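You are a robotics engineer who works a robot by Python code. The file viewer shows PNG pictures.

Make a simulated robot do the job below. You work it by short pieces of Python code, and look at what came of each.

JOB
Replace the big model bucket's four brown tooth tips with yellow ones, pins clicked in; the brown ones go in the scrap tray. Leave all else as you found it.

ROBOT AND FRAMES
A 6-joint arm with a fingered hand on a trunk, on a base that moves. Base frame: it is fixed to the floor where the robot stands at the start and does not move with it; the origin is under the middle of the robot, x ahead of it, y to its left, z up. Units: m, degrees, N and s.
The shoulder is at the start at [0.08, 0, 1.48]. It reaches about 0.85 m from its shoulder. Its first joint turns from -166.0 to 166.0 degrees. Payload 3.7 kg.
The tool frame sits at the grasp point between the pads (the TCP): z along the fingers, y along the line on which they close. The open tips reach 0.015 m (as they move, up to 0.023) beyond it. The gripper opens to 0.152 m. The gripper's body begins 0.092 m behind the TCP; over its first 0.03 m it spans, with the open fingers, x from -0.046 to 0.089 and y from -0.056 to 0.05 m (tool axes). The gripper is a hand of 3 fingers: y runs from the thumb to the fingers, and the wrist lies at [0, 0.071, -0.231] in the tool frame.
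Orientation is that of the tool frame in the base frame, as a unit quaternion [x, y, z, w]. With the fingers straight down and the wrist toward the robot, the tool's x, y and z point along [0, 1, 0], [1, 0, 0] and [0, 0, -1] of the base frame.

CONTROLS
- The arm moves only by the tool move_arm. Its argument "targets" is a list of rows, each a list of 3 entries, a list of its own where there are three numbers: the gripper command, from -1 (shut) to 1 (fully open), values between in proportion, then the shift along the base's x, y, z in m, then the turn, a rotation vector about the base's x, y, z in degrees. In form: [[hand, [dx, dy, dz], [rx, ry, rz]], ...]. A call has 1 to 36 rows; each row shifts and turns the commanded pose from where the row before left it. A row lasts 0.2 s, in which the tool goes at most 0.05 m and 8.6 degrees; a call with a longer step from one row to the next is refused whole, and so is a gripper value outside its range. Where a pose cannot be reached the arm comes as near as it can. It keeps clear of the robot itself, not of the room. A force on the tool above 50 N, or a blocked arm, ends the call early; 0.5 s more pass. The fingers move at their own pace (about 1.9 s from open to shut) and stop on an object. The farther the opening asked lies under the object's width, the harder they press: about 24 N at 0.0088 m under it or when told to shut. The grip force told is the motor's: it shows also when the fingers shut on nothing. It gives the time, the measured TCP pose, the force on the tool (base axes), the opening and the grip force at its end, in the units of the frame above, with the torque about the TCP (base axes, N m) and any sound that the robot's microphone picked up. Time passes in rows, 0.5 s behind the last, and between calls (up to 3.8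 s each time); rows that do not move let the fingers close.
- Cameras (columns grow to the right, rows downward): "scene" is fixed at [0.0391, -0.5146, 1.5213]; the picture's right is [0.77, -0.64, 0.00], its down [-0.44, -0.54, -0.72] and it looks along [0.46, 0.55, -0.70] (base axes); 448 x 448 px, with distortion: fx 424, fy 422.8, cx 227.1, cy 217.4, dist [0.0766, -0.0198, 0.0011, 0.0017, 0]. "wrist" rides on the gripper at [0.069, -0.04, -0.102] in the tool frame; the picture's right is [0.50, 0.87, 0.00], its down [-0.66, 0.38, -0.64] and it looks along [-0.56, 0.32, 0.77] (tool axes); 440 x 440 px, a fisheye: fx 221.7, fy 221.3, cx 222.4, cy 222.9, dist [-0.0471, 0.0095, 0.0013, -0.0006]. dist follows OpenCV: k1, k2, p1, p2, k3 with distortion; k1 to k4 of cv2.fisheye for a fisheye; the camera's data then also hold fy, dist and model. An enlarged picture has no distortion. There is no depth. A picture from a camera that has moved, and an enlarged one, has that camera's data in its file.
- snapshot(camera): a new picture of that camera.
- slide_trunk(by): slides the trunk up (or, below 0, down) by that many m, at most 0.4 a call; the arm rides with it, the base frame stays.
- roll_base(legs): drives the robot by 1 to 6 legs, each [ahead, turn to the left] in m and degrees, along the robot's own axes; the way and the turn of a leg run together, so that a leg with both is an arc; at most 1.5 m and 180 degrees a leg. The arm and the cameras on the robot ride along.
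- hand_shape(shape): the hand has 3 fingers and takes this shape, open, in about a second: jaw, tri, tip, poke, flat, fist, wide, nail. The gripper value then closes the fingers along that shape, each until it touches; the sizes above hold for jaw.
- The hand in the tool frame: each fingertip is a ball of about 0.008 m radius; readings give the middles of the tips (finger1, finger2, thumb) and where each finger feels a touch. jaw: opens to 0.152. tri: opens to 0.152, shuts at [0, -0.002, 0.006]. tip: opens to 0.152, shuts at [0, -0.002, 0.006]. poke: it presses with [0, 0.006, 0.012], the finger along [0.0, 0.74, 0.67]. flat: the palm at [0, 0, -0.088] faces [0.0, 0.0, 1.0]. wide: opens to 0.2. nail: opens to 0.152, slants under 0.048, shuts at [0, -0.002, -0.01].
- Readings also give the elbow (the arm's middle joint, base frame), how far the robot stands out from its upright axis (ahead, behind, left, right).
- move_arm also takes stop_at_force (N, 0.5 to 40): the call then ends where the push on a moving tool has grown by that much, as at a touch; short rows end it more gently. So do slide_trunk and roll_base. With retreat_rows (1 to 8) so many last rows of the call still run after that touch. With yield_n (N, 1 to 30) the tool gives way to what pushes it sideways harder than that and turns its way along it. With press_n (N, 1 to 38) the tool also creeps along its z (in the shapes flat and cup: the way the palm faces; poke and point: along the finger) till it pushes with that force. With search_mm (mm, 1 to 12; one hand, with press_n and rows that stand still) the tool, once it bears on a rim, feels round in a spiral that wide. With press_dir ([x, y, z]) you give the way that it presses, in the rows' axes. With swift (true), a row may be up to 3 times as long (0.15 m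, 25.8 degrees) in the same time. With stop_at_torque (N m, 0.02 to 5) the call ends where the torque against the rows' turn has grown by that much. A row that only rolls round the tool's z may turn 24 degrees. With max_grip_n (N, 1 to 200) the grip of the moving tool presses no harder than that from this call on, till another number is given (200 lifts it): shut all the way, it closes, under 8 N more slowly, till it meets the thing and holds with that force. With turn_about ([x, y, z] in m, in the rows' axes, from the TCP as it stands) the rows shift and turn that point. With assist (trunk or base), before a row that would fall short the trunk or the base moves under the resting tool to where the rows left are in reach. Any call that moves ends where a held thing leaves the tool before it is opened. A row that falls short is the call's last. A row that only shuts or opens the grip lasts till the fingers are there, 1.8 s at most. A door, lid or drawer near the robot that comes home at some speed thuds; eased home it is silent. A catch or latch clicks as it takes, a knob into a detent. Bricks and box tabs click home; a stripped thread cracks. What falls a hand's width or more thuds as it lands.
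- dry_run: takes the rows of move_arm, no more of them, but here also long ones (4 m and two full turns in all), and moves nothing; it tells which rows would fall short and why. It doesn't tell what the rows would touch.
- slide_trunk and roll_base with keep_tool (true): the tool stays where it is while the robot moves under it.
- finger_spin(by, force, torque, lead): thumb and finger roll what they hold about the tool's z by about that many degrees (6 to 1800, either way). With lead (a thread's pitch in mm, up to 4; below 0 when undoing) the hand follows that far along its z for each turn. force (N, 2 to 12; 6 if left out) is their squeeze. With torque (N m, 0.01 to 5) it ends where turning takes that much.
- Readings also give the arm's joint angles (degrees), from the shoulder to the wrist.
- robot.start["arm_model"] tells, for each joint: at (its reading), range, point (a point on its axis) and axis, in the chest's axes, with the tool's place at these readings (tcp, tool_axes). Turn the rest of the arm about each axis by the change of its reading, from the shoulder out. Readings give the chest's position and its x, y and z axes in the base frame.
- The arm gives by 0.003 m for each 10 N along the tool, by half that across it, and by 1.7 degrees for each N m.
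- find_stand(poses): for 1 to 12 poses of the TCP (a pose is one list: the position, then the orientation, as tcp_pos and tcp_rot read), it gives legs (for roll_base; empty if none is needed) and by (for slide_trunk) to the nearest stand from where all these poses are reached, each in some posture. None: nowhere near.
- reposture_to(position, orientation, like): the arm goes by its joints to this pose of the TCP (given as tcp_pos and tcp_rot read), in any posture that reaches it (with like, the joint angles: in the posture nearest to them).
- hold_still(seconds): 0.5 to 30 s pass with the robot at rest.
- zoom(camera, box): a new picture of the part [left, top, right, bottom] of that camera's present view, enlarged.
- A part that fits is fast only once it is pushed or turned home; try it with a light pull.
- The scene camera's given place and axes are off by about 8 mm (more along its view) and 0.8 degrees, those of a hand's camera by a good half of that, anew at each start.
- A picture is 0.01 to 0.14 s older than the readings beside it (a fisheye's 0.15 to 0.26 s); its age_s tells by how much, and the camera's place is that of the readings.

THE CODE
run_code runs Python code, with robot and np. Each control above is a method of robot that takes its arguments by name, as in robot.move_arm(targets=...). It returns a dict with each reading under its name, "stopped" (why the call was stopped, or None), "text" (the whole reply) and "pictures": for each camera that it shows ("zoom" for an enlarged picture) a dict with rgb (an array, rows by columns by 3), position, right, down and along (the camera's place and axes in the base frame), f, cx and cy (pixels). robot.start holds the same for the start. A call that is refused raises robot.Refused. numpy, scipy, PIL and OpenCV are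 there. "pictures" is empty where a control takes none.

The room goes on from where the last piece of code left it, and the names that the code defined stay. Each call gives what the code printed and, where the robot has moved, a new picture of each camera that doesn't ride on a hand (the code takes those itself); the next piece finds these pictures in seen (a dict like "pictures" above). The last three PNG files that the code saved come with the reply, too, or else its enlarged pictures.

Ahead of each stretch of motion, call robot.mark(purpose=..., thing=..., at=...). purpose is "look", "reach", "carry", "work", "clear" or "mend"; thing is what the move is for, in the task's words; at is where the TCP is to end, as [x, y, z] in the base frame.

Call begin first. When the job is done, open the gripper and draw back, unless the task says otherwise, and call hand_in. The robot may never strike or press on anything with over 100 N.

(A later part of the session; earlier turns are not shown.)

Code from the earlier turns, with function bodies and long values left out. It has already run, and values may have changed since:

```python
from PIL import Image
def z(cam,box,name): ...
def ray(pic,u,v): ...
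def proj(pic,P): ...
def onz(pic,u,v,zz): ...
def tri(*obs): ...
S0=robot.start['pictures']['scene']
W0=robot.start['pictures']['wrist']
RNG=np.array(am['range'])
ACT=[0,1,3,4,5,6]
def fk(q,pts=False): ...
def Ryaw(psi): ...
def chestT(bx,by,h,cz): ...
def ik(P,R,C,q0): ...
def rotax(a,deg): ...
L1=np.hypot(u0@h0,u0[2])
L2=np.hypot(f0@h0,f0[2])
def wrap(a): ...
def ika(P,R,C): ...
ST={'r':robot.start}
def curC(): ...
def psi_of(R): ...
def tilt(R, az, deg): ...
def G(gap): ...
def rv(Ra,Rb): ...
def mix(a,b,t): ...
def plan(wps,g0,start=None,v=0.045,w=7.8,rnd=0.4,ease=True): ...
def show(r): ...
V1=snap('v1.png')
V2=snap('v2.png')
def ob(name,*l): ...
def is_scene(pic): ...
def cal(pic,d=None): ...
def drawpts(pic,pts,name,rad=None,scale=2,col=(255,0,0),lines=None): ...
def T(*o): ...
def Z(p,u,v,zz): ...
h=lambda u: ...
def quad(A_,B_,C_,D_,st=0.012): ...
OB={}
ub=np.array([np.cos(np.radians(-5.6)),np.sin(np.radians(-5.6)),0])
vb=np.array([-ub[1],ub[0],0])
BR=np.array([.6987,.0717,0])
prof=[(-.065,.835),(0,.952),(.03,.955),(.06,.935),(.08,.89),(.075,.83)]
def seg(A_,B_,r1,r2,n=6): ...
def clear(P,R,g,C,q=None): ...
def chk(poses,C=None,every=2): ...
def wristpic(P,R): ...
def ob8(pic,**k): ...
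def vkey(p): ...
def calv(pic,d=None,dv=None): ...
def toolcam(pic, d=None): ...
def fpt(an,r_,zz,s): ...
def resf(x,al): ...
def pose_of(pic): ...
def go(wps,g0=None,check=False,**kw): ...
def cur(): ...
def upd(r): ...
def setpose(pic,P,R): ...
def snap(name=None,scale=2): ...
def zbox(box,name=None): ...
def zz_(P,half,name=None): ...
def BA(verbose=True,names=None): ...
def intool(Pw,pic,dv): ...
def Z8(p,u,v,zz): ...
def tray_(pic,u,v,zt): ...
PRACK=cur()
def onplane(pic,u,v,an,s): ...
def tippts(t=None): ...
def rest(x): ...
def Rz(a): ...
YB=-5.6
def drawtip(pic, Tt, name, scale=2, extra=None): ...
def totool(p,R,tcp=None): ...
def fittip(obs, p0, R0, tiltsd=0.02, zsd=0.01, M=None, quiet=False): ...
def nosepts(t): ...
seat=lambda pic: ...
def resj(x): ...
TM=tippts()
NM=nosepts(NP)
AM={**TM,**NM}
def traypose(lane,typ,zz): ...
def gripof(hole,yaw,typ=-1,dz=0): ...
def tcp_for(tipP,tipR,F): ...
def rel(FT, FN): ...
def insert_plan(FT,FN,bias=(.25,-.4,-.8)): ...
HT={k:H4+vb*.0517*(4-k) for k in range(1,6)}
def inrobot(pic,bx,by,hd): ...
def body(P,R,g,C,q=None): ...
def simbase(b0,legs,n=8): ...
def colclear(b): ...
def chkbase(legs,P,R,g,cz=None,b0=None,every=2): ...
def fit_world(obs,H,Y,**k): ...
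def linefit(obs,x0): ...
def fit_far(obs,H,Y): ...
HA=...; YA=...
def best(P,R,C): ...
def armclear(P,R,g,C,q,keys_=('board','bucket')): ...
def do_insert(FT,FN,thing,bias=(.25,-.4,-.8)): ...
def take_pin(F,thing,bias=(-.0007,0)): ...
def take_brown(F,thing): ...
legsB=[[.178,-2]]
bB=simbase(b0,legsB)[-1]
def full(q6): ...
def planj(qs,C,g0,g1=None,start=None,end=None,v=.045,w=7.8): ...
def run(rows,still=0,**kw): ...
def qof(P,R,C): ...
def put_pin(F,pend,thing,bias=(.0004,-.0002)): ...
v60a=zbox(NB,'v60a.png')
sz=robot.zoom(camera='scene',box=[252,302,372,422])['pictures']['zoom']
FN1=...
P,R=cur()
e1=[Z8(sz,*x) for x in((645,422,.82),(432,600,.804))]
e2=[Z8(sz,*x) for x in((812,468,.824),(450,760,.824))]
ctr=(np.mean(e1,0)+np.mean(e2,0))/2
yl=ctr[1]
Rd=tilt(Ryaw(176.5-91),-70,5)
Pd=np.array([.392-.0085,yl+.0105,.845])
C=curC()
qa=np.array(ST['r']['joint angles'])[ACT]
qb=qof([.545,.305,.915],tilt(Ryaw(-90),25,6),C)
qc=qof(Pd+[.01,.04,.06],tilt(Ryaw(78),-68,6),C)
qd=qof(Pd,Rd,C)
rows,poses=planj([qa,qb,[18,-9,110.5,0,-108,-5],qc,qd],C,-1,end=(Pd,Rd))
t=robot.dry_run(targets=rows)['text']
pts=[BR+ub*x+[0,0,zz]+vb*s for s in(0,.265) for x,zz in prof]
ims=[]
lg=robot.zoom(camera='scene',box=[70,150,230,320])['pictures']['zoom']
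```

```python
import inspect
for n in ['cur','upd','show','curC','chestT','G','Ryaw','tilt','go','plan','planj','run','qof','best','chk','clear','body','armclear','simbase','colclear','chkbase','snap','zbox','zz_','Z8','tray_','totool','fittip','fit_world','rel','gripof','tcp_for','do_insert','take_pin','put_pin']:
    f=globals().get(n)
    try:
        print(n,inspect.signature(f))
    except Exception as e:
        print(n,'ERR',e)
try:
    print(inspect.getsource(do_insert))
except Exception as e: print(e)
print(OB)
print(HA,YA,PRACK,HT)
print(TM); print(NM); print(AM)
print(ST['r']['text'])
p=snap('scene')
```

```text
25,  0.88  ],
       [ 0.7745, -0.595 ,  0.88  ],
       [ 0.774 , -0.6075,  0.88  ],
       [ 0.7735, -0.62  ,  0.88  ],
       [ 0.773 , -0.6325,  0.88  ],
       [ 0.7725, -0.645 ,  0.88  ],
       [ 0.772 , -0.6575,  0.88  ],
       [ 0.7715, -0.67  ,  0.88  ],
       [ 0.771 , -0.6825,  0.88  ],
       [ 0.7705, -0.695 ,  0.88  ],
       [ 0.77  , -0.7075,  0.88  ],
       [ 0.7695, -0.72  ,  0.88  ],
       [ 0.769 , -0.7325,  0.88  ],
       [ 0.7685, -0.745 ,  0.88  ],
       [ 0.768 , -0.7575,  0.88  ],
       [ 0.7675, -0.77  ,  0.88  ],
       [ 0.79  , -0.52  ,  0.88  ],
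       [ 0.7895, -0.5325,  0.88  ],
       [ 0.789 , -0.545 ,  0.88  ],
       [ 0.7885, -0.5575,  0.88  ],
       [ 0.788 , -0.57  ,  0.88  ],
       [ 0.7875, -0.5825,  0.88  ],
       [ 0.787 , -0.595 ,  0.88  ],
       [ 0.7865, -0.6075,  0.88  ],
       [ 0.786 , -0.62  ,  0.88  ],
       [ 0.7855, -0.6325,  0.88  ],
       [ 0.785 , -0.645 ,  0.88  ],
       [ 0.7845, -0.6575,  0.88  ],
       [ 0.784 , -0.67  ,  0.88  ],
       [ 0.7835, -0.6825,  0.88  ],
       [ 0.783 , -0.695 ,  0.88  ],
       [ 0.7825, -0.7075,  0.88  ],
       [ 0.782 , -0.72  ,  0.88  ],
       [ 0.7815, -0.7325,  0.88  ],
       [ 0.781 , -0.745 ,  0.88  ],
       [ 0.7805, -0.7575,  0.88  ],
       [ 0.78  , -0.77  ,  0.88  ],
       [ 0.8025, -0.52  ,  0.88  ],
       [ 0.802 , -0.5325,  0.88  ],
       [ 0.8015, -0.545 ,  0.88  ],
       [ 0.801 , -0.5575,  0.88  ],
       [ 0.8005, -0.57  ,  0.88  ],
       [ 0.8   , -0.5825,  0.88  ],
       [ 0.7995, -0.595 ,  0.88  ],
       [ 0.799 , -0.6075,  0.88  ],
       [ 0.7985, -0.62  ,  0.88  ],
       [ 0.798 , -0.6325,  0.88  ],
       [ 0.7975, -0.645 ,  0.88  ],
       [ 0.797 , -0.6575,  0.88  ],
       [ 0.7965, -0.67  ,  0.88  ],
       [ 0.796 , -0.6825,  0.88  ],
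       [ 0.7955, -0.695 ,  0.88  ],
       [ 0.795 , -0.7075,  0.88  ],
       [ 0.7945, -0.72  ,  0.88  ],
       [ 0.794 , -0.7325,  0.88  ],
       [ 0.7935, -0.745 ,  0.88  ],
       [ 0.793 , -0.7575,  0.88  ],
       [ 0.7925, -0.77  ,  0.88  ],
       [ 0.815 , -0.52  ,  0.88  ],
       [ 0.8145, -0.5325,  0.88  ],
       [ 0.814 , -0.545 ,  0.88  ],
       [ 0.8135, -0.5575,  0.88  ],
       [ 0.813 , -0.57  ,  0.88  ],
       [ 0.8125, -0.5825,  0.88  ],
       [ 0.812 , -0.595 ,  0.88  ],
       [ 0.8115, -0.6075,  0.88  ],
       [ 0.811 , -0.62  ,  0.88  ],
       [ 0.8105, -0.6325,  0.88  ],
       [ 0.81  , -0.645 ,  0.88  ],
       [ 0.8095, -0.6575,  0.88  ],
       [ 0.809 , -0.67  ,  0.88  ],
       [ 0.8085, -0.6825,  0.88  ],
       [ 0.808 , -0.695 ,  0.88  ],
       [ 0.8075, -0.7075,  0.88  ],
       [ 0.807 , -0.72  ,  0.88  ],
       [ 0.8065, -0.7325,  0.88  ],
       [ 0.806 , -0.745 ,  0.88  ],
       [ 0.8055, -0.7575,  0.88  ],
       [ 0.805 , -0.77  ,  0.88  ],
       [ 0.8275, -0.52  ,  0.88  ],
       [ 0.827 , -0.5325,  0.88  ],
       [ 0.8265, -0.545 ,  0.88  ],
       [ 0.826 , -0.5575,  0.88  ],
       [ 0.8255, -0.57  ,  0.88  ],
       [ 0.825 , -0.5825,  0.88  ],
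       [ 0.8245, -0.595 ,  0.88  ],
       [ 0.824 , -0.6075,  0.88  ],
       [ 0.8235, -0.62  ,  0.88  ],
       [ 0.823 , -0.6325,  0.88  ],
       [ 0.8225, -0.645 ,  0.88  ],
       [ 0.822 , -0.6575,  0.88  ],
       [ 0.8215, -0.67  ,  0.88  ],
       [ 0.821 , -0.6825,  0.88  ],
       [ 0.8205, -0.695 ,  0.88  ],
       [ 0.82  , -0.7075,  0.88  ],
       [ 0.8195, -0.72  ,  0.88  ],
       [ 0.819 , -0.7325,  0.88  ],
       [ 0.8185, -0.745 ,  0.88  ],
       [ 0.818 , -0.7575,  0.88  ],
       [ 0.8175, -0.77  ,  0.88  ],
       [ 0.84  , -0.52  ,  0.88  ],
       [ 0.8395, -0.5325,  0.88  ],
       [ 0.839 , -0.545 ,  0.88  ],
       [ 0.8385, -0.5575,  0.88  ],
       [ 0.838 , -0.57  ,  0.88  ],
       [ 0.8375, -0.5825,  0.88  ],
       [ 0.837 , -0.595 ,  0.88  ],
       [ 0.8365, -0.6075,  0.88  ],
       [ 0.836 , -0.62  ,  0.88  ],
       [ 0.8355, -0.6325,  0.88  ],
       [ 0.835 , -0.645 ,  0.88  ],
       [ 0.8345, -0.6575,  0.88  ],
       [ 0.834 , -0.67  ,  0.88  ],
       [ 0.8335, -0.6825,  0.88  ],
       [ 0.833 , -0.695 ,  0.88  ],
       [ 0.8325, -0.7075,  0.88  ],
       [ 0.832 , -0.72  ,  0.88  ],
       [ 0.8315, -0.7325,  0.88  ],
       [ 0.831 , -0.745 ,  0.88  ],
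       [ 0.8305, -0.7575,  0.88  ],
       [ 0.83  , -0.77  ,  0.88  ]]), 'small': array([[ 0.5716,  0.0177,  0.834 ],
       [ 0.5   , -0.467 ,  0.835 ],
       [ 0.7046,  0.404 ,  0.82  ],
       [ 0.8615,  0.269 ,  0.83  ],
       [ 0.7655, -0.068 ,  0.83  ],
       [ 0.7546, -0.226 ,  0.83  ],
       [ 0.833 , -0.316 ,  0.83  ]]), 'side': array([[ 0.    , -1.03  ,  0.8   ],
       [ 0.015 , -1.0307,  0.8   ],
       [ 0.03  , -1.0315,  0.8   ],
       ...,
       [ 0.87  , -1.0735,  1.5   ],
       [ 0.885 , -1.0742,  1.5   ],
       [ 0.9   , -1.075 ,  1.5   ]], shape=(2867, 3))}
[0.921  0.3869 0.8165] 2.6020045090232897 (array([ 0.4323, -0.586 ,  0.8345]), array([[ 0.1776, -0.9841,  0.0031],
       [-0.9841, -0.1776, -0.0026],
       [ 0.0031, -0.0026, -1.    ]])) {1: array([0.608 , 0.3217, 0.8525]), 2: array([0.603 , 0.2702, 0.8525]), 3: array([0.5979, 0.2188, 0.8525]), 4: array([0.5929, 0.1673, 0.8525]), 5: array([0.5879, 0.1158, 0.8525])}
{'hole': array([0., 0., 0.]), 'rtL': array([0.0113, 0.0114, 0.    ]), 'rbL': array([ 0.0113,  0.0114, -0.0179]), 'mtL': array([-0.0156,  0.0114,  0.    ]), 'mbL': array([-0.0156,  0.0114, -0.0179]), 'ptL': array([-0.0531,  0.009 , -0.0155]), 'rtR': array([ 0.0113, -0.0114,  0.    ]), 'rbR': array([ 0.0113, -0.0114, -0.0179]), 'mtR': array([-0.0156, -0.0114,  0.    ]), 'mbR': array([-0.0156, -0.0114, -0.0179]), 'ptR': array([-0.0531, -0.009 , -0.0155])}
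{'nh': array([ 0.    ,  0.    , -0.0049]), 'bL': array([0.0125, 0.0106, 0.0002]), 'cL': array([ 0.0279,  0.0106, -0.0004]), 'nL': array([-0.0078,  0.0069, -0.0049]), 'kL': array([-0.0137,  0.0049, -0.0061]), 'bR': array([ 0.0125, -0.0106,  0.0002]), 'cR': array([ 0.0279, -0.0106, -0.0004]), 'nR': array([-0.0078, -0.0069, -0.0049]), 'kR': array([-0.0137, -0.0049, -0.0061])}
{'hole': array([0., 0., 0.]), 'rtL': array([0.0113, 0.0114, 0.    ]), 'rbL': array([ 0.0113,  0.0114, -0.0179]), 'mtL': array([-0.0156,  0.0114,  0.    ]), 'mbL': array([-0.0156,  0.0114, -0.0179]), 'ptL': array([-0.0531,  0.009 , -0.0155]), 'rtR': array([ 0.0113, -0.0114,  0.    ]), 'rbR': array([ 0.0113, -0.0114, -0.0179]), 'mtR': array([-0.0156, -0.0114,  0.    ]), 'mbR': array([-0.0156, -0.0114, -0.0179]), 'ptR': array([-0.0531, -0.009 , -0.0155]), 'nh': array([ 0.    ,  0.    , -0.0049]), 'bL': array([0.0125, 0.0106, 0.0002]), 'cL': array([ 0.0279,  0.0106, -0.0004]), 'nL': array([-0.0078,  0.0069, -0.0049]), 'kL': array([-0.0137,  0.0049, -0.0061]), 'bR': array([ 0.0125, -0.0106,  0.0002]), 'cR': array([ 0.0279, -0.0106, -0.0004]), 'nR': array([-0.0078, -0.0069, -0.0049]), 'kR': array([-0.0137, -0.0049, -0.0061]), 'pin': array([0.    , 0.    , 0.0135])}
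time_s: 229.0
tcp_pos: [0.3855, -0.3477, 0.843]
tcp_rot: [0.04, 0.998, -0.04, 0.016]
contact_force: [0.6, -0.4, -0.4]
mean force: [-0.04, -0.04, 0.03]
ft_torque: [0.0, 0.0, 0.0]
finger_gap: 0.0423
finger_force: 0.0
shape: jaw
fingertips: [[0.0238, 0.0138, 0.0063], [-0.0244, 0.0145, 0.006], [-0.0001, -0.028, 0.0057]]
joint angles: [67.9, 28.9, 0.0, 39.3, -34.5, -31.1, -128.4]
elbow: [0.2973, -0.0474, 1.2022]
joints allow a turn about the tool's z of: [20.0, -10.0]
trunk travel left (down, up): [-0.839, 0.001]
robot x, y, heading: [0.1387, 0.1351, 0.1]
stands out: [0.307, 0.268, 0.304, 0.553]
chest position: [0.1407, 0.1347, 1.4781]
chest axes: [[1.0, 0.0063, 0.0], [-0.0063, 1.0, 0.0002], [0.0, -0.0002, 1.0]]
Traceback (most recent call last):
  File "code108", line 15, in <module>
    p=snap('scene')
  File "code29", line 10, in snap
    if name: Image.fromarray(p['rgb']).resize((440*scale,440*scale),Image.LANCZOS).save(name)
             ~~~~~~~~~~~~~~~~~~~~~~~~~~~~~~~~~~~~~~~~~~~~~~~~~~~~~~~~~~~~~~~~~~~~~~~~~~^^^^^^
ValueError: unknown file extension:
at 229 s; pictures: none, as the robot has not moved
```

```python
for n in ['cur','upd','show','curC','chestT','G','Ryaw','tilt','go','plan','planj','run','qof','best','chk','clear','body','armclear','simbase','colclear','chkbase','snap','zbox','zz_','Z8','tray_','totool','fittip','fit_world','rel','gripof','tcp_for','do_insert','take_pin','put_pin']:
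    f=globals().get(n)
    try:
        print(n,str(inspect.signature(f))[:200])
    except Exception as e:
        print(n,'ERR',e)
print({k:(v.shape,np.round(v.min(0),3).tolist(),np.round(v.max(0),3).tolist()) for k,v in OB.items()})
import dis
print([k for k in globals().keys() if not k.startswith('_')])
from PIL import Image
r=robot.snapshot(camera='scene'); p=r['pictures']['scene']
print(p['position'])
Image.fromarray(p['rgb']).resize((896,896),Image.LANCZOS).save('s.png')
```

```text
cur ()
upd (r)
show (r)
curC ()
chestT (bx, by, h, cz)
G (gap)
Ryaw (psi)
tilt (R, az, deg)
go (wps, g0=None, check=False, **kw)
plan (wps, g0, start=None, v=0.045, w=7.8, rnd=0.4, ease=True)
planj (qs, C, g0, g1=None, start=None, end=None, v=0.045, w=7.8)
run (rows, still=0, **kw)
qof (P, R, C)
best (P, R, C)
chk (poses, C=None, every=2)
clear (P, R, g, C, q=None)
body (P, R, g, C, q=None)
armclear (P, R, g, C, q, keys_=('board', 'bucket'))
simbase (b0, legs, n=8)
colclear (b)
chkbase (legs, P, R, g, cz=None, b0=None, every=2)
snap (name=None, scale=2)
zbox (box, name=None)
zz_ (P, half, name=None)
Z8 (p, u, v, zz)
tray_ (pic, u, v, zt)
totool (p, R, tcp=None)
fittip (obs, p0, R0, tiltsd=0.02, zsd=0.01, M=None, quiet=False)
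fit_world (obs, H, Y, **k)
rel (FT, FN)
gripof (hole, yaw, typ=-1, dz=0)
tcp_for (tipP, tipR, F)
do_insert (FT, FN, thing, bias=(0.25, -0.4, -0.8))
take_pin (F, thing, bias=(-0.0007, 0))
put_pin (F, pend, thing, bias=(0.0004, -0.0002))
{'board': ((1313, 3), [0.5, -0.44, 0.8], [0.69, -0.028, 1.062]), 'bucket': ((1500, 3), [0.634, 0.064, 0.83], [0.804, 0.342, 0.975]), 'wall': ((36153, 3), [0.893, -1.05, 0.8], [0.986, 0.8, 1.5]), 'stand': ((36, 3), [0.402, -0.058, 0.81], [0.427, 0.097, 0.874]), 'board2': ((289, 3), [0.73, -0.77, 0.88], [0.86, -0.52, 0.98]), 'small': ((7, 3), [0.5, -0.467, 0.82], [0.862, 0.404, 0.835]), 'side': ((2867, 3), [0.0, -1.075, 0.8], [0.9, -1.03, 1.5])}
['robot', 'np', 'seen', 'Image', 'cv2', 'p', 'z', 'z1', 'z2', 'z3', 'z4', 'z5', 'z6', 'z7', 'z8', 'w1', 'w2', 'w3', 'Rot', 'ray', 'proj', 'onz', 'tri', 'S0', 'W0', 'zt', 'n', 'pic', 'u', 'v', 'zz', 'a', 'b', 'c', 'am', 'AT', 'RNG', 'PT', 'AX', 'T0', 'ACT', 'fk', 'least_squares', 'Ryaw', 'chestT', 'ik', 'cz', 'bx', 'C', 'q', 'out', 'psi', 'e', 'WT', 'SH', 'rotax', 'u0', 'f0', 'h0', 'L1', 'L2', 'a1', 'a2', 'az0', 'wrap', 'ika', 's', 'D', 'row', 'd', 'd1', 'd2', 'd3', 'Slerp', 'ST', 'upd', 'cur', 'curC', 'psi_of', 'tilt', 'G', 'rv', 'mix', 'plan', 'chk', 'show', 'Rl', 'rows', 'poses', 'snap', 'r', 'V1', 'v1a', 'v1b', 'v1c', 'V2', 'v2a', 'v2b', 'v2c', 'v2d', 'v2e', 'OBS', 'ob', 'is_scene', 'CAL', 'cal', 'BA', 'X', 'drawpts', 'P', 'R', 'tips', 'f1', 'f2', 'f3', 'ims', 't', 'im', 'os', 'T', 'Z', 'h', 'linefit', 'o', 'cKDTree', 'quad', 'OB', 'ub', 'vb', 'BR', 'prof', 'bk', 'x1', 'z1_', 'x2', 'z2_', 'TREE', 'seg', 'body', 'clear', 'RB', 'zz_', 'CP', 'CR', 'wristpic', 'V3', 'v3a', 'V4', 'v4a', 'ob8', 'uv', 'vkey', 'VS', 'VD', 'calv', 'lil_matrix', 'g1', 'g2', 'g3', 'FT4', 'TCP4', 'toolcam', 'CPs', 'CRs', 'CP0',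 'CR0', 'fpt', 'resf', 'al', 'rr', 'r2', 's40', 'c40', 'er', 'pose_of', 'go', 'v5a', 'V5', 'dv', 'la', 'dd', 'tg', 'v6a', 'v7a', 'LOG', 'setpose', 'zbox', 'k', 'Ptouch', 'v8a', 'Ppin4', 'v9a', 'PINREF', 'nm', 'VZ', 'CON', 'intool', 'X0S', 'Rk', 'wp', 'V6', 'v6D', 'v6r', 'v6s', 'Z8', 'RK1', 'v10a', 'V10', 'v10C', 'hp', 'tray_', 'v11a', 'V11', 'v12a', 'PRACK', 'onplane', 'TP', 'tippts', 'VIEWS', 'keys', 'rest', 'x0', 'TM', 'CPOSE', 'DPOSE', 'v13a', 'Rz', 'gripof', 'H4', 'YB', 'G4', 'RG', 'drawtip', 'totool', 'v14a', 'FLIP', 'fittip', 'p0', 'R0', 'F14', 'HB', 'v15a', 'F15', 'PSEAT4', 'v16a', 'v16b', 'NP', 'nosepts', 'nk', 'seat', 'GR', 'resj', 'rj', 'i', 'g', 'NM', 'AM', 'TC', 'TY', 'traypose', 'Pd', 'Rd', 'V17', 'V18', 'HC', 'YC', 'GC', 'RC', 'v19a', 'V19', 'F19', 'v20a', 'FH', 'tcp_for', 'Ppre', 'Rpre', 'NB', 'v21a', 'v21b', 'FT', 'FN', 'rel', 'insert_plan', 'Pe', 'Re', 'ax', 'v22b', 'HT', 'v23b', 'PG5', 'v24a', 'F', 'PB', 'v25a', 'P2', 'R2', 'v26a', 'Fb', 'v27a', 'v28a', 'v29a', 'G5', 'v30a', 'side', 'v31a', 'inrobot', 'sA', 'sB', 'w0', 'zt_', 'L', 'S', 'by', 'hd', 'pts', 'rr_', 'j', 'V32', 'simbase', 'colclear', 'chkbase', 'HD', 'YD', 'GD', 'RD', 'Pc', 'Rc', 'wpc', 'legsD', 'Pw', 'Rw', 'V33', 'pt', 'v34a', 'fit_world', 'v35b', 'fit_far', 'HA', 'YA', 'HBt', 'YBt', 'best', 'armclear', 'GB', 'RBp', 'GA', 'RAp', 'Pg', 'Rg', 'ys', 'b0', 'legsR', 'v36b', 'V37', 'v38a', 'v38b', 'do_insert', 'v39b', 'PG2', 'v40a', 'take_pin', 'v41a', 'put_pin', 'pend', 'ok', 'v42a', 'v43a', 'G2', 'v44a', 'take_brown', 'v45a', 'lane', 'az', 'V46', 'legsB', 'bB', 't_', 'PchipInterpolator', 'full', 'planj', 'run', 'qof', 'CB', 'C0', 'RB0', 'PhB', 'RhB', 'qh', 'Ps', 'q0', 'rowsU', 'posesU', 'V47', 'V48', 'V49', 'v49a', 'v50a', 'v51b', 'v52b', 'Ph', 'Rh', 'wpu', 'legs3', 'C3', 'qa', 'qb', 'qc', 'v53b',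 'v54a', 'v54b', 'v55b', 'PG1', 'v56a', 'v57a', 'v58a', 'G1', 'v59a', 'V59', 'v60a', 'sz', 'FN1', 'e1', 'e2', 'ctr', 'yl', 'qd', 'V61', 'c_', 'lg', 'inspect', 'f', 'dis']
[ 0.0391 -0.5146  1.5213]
at 229 s; pictures: s.png
```

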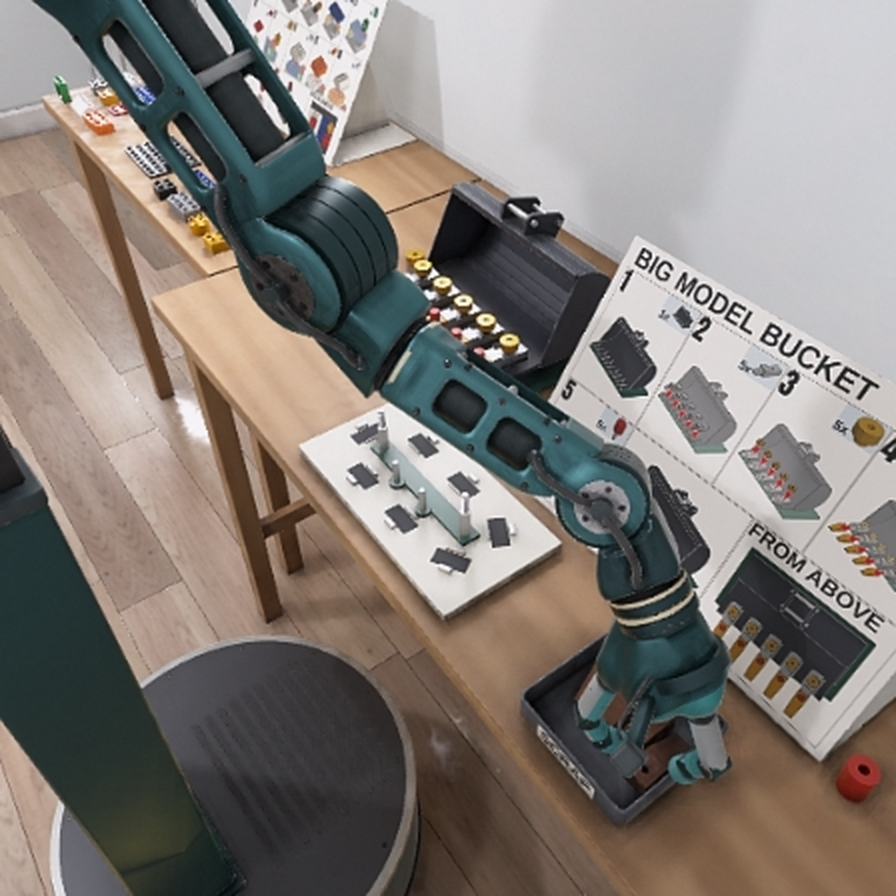

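```python
print(cur(), bB, legsB)
print(RNG)
GA,RA0=gripof(HA,YA,+1)
print(GA,psi_of(RA0))
CA=chestT(0.335,0.16,0,1.26)
for tl in [5,7,9]:
  RAp=tilt(RA0,-3,tl)
  for dz in [0,0.05,0.08,0.11,0.14]:
    P=GA-RAp[:,2]*dz
    print(tl,dz,P.round(3),best(P,RAp,CA), end=' ')
    try:
        print(clear(P,RAp,G(.044),CA))
    except Exception as e: print('err',e)
import types
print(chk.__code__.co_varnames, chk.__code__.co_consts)
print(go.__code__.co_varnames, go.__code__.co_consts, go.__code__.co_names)
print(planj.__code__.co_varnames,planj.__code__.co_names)
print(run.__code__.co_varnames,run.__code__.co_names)
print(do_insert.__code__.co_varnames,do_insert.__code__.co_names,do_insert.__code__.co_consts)
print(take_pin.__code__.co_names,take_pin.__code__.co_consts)
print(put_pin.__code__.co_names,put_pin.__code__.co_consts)
```

```text
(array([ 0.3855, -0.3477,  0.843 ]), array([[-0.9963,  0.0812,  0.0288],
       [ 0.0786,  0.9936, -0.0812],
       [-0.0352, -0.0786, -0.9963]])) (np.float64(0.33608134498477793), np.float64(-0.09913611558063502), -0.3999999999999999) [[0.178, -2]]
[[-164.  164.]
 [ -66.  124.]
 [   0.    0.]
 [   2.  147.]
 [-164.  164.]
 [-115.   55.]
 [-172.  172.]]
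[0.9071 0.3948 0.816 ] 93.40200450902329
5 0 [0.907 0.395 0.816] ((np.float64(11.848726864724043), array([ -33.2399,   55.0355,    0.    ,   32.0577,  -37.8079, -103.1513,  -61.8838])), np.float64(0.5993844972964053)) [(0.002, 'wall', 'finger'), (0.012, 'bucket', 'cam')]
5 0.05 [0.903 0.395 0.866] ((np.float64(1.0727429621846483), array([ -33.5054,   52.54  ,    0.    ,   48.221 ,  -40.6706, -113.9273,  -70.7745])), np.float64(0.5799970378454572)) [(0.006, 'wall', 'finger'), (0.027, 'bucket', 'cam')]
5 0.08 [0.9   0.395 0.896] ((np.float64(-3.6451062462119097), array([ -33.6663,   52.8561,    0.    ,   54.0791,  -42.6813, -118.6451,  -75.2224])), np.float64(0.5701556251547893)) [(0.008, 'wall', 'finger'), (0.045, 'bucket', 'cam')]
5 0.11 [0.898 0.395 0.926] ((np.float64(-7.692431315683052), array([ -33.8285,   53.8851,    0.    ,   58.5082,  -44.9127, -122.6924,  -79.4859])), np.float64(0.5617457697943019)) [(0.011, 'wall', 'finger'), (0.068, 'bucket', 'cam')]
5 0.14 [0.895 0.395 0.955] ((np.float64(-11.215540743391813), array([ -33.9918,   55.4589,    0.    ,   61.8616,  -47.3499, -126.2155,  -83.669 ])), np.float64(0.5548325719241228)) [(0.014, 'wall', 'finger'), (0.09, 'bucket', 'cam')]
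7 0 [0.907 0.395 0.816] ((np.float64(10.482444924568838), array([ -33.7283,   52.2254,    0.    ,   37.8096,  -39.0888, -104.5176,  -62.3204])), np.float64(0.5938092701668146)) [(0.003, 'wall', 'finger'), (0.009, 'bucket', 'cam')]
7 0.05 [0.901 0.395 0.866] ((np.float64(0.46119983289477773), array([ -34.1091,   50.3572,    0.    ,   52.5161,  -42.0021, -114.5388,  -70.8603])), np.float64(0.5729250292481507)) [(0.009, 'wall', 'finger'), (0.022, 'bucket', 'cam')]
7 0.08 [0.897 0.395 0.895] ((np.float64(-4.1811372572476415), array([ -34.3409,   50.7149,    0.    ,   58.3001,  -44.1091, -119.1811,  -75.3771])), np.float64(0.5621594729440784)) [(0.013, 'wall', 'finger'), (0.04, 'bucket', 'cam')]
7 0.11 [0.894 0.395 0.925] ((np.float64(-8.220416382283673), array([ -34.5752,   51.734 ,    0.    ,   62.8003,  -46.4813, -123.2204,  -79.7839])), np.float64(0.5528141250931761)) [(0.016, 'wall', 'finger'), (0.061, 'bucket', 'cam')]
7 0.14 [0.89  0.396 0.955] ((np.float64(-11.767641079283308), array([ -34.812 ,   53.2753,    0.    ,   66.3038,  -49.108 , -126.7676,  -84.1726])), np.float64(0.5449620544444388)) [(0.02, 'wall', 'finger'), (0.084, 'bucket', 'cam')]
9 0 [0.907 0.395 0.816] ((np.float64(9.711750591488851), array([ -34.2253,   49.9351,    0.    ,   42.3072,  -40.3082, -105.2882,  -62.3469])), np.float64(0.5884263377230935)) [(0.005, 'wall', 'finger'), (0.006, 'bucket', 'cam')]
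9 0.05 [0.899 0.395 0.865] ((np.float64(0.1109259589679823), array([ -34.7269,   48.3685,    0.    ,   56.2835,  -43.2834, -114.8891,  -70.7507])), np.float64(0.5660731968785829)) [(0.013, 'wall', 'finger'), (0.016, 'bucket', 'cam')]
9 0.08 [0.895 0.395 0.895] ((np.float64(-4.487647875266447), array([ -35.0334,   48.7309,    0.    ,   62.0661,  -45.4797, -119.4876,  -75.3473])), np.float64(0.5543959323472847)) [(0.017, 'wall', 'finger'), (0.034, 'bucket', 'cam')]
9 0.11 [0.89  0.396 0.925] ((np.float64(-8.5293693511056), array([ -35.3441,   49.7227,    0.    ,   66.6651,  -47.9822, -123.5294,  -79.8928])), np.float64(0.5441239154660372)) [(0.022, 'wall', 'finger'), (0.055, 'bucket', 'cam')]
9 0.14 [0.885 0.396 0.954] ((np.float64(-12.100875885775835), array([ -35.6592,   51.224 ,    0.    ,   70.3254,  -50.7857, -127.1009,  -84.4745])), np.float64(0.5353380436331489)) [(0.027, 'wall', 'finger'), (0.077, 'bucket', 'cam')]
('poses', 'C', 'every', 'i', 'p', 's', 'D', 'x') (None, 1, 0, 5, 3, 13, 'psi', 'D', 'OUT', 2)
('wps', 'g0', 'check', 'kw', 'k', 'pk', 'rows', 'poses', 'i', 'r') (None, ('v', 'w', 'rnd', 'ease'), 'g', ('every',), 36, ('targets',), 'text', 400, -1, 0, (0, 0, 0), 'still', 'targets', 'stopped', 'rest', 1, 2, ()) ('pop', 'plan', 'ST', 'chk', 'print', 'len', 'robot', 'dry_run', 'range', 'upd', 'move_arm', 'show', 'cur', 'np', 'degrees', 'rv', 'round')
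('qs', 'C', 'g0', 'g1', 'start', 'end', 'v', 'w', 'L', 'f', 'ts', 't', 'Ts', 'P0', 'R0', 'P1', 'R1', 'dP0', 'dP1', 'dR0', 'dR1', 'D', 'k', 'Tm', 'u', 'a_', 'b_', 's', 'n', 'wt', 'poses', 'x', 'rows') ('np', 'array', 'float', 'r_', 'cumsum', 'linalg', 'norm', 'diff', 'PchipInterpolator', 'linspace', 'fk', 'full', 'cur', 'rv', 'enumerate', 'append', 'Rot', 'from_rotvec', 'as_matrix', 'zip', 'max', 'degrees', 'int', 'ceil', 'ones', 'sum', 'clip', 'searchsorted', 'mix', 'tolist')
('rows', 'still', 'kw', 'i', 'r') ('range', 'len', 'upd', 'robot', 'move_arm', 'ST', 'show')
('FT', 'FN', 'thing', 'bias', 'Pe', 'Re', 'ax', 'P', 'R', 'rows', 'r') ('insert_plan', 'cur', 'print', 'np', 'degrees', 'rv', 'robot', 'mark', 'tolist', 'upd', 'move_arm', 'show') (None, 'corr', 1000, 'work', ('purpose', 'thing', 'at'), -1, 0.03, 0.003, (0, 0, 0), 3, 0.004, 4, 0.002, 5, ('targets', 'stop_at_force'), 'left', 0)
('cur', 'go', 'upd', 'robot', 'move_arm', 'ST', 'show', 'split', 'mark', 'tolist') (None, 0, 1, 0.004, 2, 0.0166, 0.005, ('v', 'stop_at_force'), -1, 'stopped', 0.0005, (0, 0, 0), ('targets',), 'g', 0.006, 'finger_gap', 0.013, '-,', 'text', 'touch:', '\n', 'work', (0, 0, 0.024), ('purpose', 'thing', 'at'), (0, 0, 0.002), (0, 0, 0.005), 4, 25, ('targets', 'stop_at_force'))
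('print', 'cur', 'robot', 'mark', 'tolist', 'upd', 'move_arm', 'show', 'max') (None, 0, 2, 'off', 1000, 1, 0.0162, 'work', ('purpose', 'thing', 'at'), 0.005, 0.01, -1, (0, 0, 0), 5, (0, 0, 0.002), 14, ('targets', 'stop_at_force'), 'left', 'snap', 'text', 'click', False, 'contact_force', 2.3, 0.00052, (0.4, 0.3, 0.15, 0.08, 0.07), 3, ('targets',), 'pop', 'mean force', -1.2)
at 229 s; pictures: none, as the robot has not moved
```

```python
bA=(0.34,0.165,0.0)
for cz in [1.26,1.28,1.29]:
  CA=chestT(*bA,cz)
  RAp=tilt(Rz(6)@RA0,-3,7)
  for d in [(0,0,0),(-0.004,0,0.035),(-0.035,0.01,0.02),(-0.04,0.015,0.0)]:
    P=GA+np.array(d)
    b_,D=best(P,RAp,CA)
    print(cz,d,round(b_[0],1),b_[1].round(0),round(D,3),clear(P,RAp,G(.044),CA))
print(colclear(bA))
C0=curC(); print(C0)
```

```text
1.26 (0, 0, 0) 10.2 [ -34.   48.    0.   47.  -41. -105.  -70.] 0.582 [(0.007, 'wall', 'finger'), (0.01, 'bucket', 'cam')]
1.26 (-0.004, 0, 0.035) 3.9 [ -34.   47.    0.   56.  -43. -111.  -76.] 0.566 [(0.011, 'wall', 'finger'), (0.019, 'bucket', 'cam')]
1.26 (-0.035, 0.01, 0.02) 0.9 [ -37.   42.    0.   63.  -44. -114.  -75.] 0.553 [(-0.002, 'bucket', 'cam'), (0.042, 'wall', 'finger')]
1.26 (-0.04, 0.015, 0.0) 3.1 [ -38.   41.    0.   59.  -42. -112.  -72.] 0.56 [(0.001, 'bucket', 'cam'), (0.048, 'wall', 'finger')]
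1.28 (0, 0, 0) 14.0 [ -34.   48.    0.   42.  -41. -101.  -67.] 0.589 [(0.007, 'wall', 'finger'), (0.01, 'bucket', 'cam')]
1.28 (-0.004, 0, 0.035) 6.9 [ -34.   47.    0.   52.  -42. -108.  -73.] 0.573 [(0.011, 'wall', 'finger'), (0.019, 'bucket', 'cam')]
1.28 (-0.035, 0.01, 0.02) 3.8 [ -37.   42.    0.   59.  -42. -111.  -72.] 0.561 [(-0.002, 'bucket', 'cam'), (0.042, 'wall', 'finger')]
1.28 (-0.04, 0.015, 0.0) 6.3 [ -38.   41.    0.   55.  -41. -109.  -69.] 0.568 [(0.001, 'bucket', 'cam'), (0.048, 'wall', 'finger')]
1.29 (0, 0, 0) 16.2 [-34.  49.   0.  38. -40. -99. -65.] 0.593 [(0.007, 'wall', 'finger'), (0.01, 'bucket', 'cam')]
1.29 (-0.004, 0, 0.035) 8.5 [ -34.   47.    0.   50.  -42. -107.  -72.] 0.577 [(0.011, 'wall', 'finger'), (0.019, 'bucket', 'cam')]
1.29 (-0.035, 0.01, 0.02) 5.3 [ -37.   42.    0.   57.  -42. -110.  -71.] 0.565 [(-0.002, 'bucket', 'cam'), (0.042, 'wall', 'finger')]
1.29 (-0.04, 0.015, 0.0) 8.0 [ -38.   41.    0.   53.  -41. -107.  -67.] 0.572 [(0.001, 'bucket', 'cam'), (0.048, 'wall', 'finger')]
(np.float64(0.03), np.float64(0.024))
[[ 1.     -0.0063  0.      0.1407]
 [ 0.0063  1.     -0.0002  0.1347]
 [ 0.      0.0002  1.      1.4781]
 [ 0.      0.      0.      1.    ]]
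at 229 s; pictures: none, as the robot has not moved
```

```python
CA=chestT(*bA,1.30)
RAp=tilt(Rz(6)@RA0,-3,7)
Ptr=GA+np.array([-0.035,0.005,0.012])
qh=qof(Ptr,RAp,CA); print(qh)
Th=C0@np.linalg.inv(CA)
Ph=(Th@np.r_[Ptr,1])[:3]; Rh=Th[:3,:3]@RAp
print(Ph,psi_of(Rh))
P0,R0=cur()
wps=[(P0+np.array([0.003,0.004,0.05]),R0),(np.array([0.44,-0.25,0.925]),tilt(Ryaw(88),-40,5)),(np.array([0.50,0.0,0.94]),tilt(Ryaw(92),-10,12)),(np.array([0.57,0.25,0.975]),tilt(Ryaw(97),0,12)),(Ph,Rh,G(.044))]
rows,poses=plan(wps,ST['g'])
print(len(rows)); chk(poses,C0,2)
```

```text
[ -36.5817   40.9054   54.5238  -41.2539 -106.9688  -68.7202]
[0.6713 0.3729 1.0061] 99.6732998803563
21
0 [ 0.387 -0.346  0.866] psi 85 D 0.575 (37, [67, 26, 51, -29, -39, -135]) [(0.099, 'board', 'finger'), (0.14, 'small', 'finger')]
2 [ 0.418 -0.291  0.911] psi 87 D 0.518 (33, [61, 16, 77, -24, -55, -139]) [(0.098, 'board', 'finger'), (0.175, 'small', 'finger')]
4 [ 0.449 -0.213  0.927] psi 88 D 0.469 (37, [52, 7, 93, -25, -64, -135]) [(0.083, 'board', 'finger'), (0.137, 'stand', 'finger')]
6 [ 0.469 -0.13   0.932] psi 90 D 0.429 (42, [40, -2, 105, -29, -70, -125]) [(0.07, 'stand', 'finger'), (0.072, 'board', 'finger')]
8 [ 0.489 -0.047  0.938] psi 91 D 0.403 (35, [25, -8, 112, -35, -77, -112]) [(0.061, 'board', 'finger'), (0.064, 'stand', 'finger')]
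10 [0.51  0.036 0.946] psi 93 D 0.393 (28, [6, -9, 114, -40, -87, -98]) [(0.073, 'board', 'finger'), (0.088, 'stand', 'finger')]
12 [0.533 0.117 0.956] psi 94 D 0.4 (16, [-12, -5, 112, -44, -99, -88]) [(0.104, 'stand', 'finger'), (0.114, 'board', 'finger')]
14 [0.556 0.199 0.968] psi 96 D 0.424 (7, [-26, 3, 106, -46, -108, -81]) [(0.12, 'bucket', 'finger'), (0.166, 'stand', 'finger')]
16 [0.592 0.275 0.982] psi 97 D 0.469 (2, [-33, 15, 93, -45, -113, -77]) [(0.098, 'bucket', 'finger'), (0.205, 'small', 'finger')]
18 [0.645 0.341 0.998] psi 99 D 0.534 (4, [-36, 31, 71, -43, -111, -73]) [(0.066, 'bucket', 'finger'), (0.175, 'small', 'finger')]
20 [0.671 0.373 1.006] psi 100 D 0.569 (8, [-37, 41, 55, -41, -107, -69]) [(0.06, 'bucket', 'finger'), (0.175, 'small', 'finger')]
at 229 s; pictures: none, as the robot has not moved
```

```python
robot.mark(purpose='reach',thing='yellow tooth tip behind the bucket',at=GA.round(4).tolist())
go(wps,still=2)
V62=snap('w.png')
v62a=zz_(HA,0.09,'z1.png')
v62b=zz_(np.array([0.79,0.34,0.9]),0.1,'z2.png')
```

```text
{'stopped': None, 'time_s': 233.8, 'tcp_pos': [0.6708, 0.374, 1.007], 'contact_force': [-0.1, -0.2, -0.8], 'ft_torque': [0.02, 0.01, 0.04], 'finger_gap': 0.0438, 'finger_force': 0.1, 'joint angles': [-36.8, 40.6, 0.0, 55.2, -41.3, -107.2, -68.3], 'robot x, y, heading': [0.1387, 0.1351, 0.1], 'chest position': [0.1406, 0.1349, 1.4781]} psi 99.57
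mean force: [0.17, 0.17, -0.24] | fingertips: [[0.0256, 0.0147, 0.0057], [-0.0251, 0.0144, 0.0068], [0.0004, -0.0305, 0.0069]] | joints allow a turn about the tool's z of: [80.0, -100.0]
rest [0.6708 0.374  1.007 ] [ 0.14 -0.39 -0.09]
Traceback (most recent call last):
  File "code113", line 4, in <module>
    v62a=zz_(HA,0.09,'z1.png')
  File "code29", line 19, in zz_
    return zbox([x0,y0,x0+2*half,y0+2*half],name)
  File "code29", line 13, in zbox
    pic=robot.zoom(camera='wrist',box=[int(x) for x in box])['pictures']['zoom'];setpose(pic,*cur())
        ~~~~~~~~~~^^^^^^^^^^^^^^^^^^^^^^^^^^^^^^^^^^^^^^^^^^
Refused: the box must be [left, top, right, bottom]
at 234 s; pictures: scene, w.png
```

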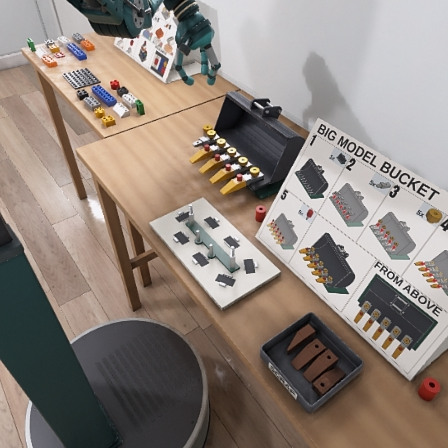

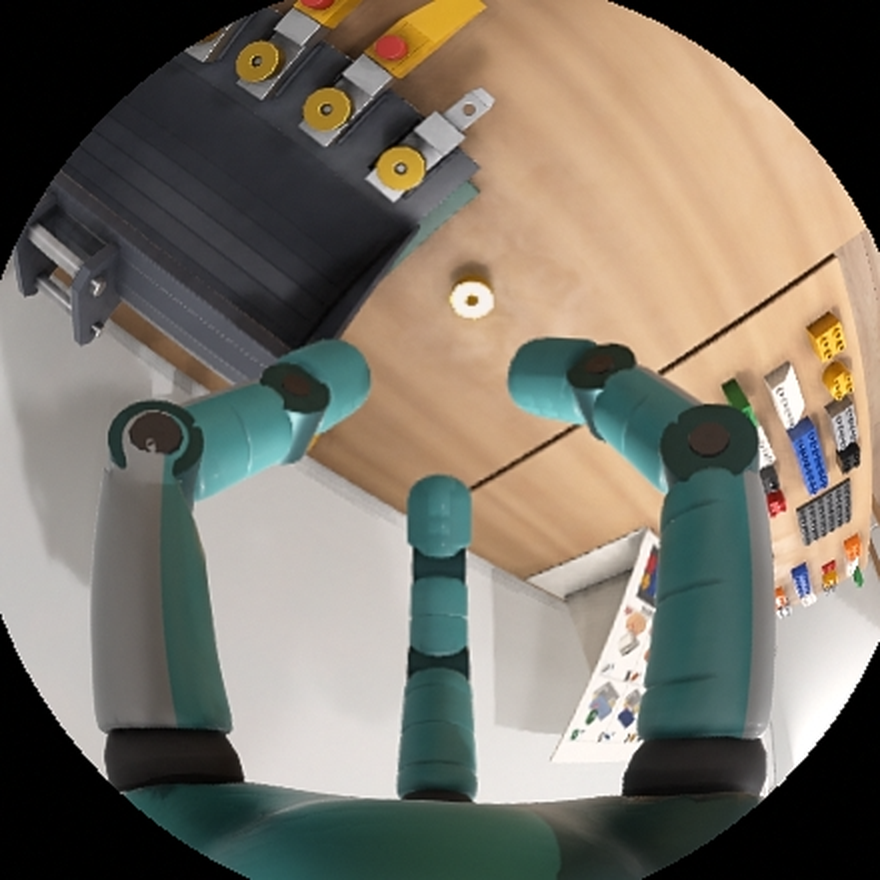

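```python
P,R=cur()
chkbase([[0.205,0]],P,R,ST['g'])
bA=(0.3437,0.1355,0.1)
for cz in [1.26,1.27,1.28]:
  CA=chestT(*bA,cz); 
  for d in [(0,0,0),(-0.004,0,0.035),(-0.005,0,0.05)]:
    b_,D=best(GA+np.array(d),RAp,CA)
    print(cz,d,round(b_[0],1),b_[1].round(0),round(D,3))
print(L1+L2)
```

```text
q [ -37.   41.   55.  -41. -107.  -68.]
[0.139 0.135 0.1  ] (np.float64(0.23), np.float64(0.123)) [0.671 0.374 1.007] 100 [(0.061, 'bucket', 'finger'), (0.176, 'small', 'finger')]
[0.19  0.135 0.1  ] (np.float64(0.178), np.float64(0.097)) [0.722 0.374 1.007] 100 [(0.041, 'bucket', 'finger'), (0.17, 'small', 'finger')]
[0.241 0.135 0.1  ] (np.float64(0.127), np.float64(0.077)) [0.773 0.374 1.007] 100 [(0.045, 'bucket', 'finger'), (0.14, 'wall', 'finger')]
[0.292 0.135 0.1  ] (np.float64(0.076), np.float64(0.062)) [0.825 0.374 1.007] 100 [(0.07, 'bucket', 'finger'), (0.089, 'wall', 'finger')]
[0.344 0.135 0.1  ] (np.float64(0.025), np.float64(0.053)) [0.876 0.374 1.007] 100 [(0.038, 'wall', 'finger'), (0.096, 'bucket', 'finger')]
1.26 (0, 0, 0) 12.4 [ -37.   52.    0.   37.  -40. -103.  -65.] 0.595
1.26 (-0.004, 0, 0.035) 5.0 [ -37.   51.    0.   48.  -42. -110.  -71.] 0.58
1.26 (-0.005, 0, 0.05) 2.6 [ -37.   51.    0.   52.  -43. -112.  -73.] 0.574
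1.27 (0, 0, 0) 14.8 [ -37.   53.    0.   33.  -40. -100.  -63.] 0.598
1.27 (-0.004, 0, 0.035) 6.6 [ -37.   51.    0.   46.  -42. -108.  -70.] 0.583
1.27 (-0.005, 0, 0.05) 4.1 [ -37.   51.    0.   50.  -42. -111.  -72.] 0.577
1.28 (0, 0, 0) 17.6 [-37.  54.   0.  28. -39. -97. -60.] 0.602
1.28 (-0.004, 0, 0.035) 8.4 [ -37.   51.    0.   44.  -41. -107.  -68.] 0.586
1.28 (-0.005, 0, 0.05) 5.6 [ -37.   50.    0.   48.  -42. -109.  -70.] 0.581
0.607213721766012
at 234 s; pictures: none, as the robot has not moved
```

```python
r=upd(robot.roll_base(legs=[[0.205,0]])); r=ST['r']; show(r)
print(r['stands out'])
V63=snap('w.png')
v63a=zz_(HA,55,'z1.png')
```

```text
{'stopped': None, 'time_s': 236.0, 'tcp_pos': [0.8793, 0.373, 1.0039], 'contact_force': [0.5, -0.5, -0.2], 'ft_torque': [0.02, 0.05, 0.0], 'finger_gap': 0.0438, 'finger_force': 0.1, 'joint angles': [-36.8, 40.5, 0.0, 55.2, -41.3, -107.1, -68.4], 'robot x, y, heading': [0.3442, 0.1389, 0.4], 'chest position': [0.3489, 0.1363, 1.4784]} psi 99.34
fingertips: [[0.0256, 0.0147, 0.0057], [-0.0251, 0.0144, 0.0068], [0.0004, -0.0305, 0.0069]]
[0.589, 0.268, 0.368, 0.304]
at 236 s; pictures: scene, w.png, z1.png
```

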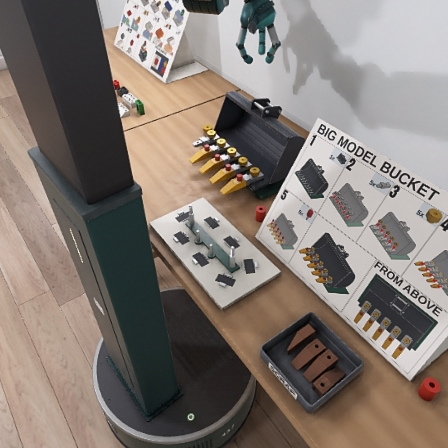

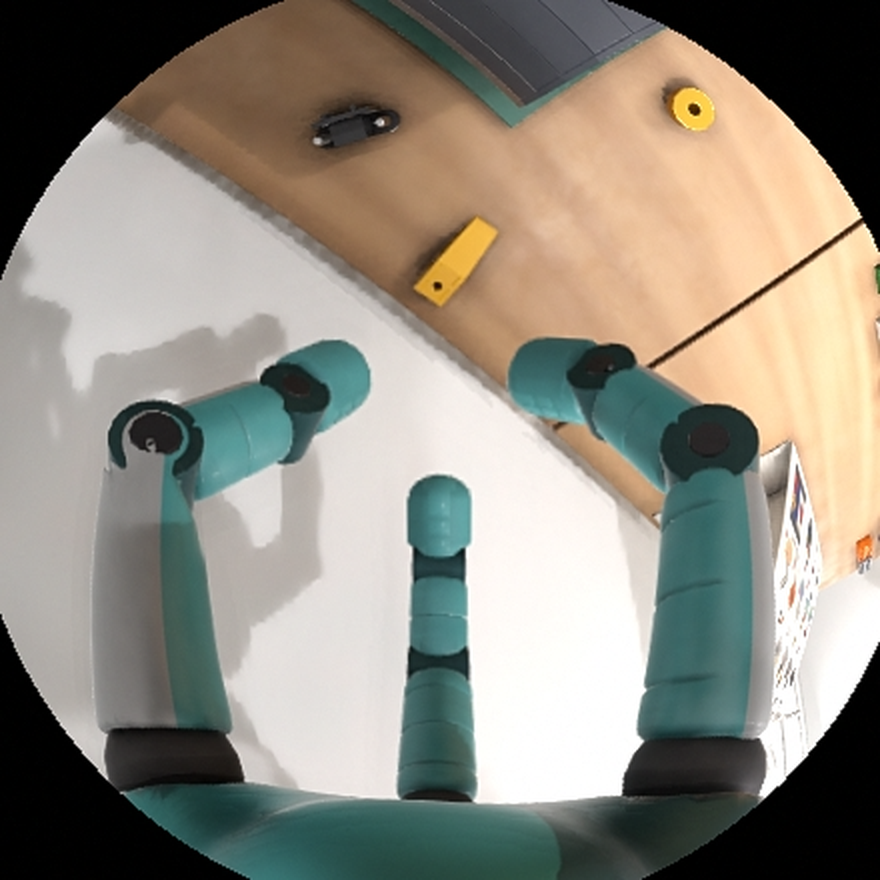

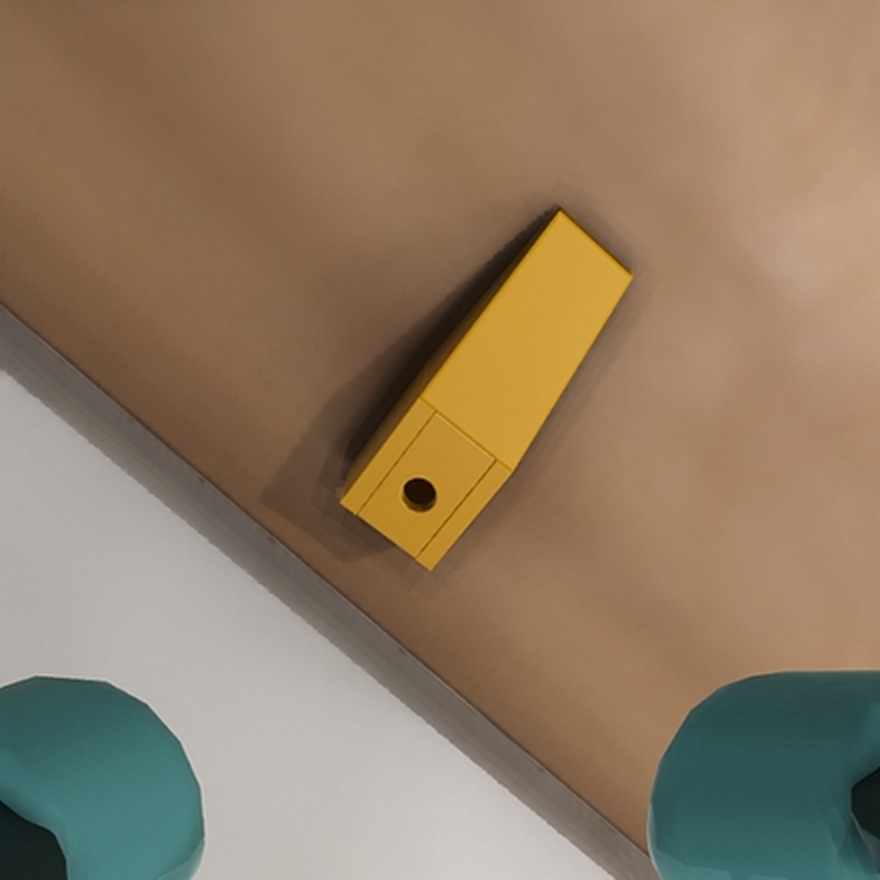

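```python
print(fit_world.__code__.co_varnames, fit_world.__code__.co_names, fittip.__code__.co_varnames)
obsA=[(v63a,dict(hole=(419,494),rtR=(341,502),rtL=(431,570),mtR=(421,397),mtL=(514,470),ptR=(560,209),ptL=(632,276)))]
for k,(u,v) in obsA[0][1].items():
    print(k,Z8(v63a,u,v,0.8169+TM[k][2]).round(4))
for u,v in [(0,303),(270,535),(650,858)]: print('edge',Z8(v63a,u,v,0.799).round(4))
for u,v in [(0,372),(300,618),(610,880)]: print('band',Z8(v63a,u,v,0.799).round(4))
v63b=zbox([190,0,330,140],'z2.png')
try:
    print(fit_world(obsA,HA,YA))
except Exception as e: print('ERR',e)
```

```text
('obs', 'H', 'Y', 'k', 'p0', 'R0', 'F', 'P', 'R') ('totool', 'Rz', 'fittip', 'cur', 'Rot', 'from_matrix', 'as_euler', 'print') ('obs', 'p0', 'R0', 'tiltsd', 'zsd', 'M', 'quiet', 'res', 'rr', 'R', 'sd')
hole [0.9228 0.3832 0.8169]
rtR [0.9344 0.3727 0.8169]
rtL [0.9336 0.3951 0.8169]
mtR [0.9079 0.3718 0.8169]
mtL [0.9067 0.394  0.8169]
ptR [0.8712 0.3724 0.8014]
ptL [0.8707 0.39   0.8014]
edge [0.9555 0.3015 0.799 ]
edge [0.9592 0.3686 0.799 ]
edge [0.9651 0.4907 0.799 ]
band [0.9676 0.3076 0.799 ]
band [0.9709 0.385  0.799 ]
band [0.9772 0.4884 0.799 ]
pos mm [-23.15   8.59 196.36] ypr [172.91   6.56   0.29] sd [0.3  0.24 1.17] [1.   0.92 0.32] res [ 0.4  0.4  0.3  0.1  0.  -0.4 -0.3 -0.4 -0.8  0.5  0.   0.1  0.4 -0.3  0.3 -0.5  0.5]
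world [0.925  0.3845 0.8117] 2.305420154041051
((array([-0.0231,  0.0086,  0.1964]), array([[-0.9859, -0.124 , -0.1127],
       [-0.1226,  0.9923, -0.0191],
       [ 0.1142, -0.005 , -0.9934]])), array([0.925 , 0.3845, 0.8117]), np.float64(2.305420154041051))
at 236 s; pictures: z2.png
```

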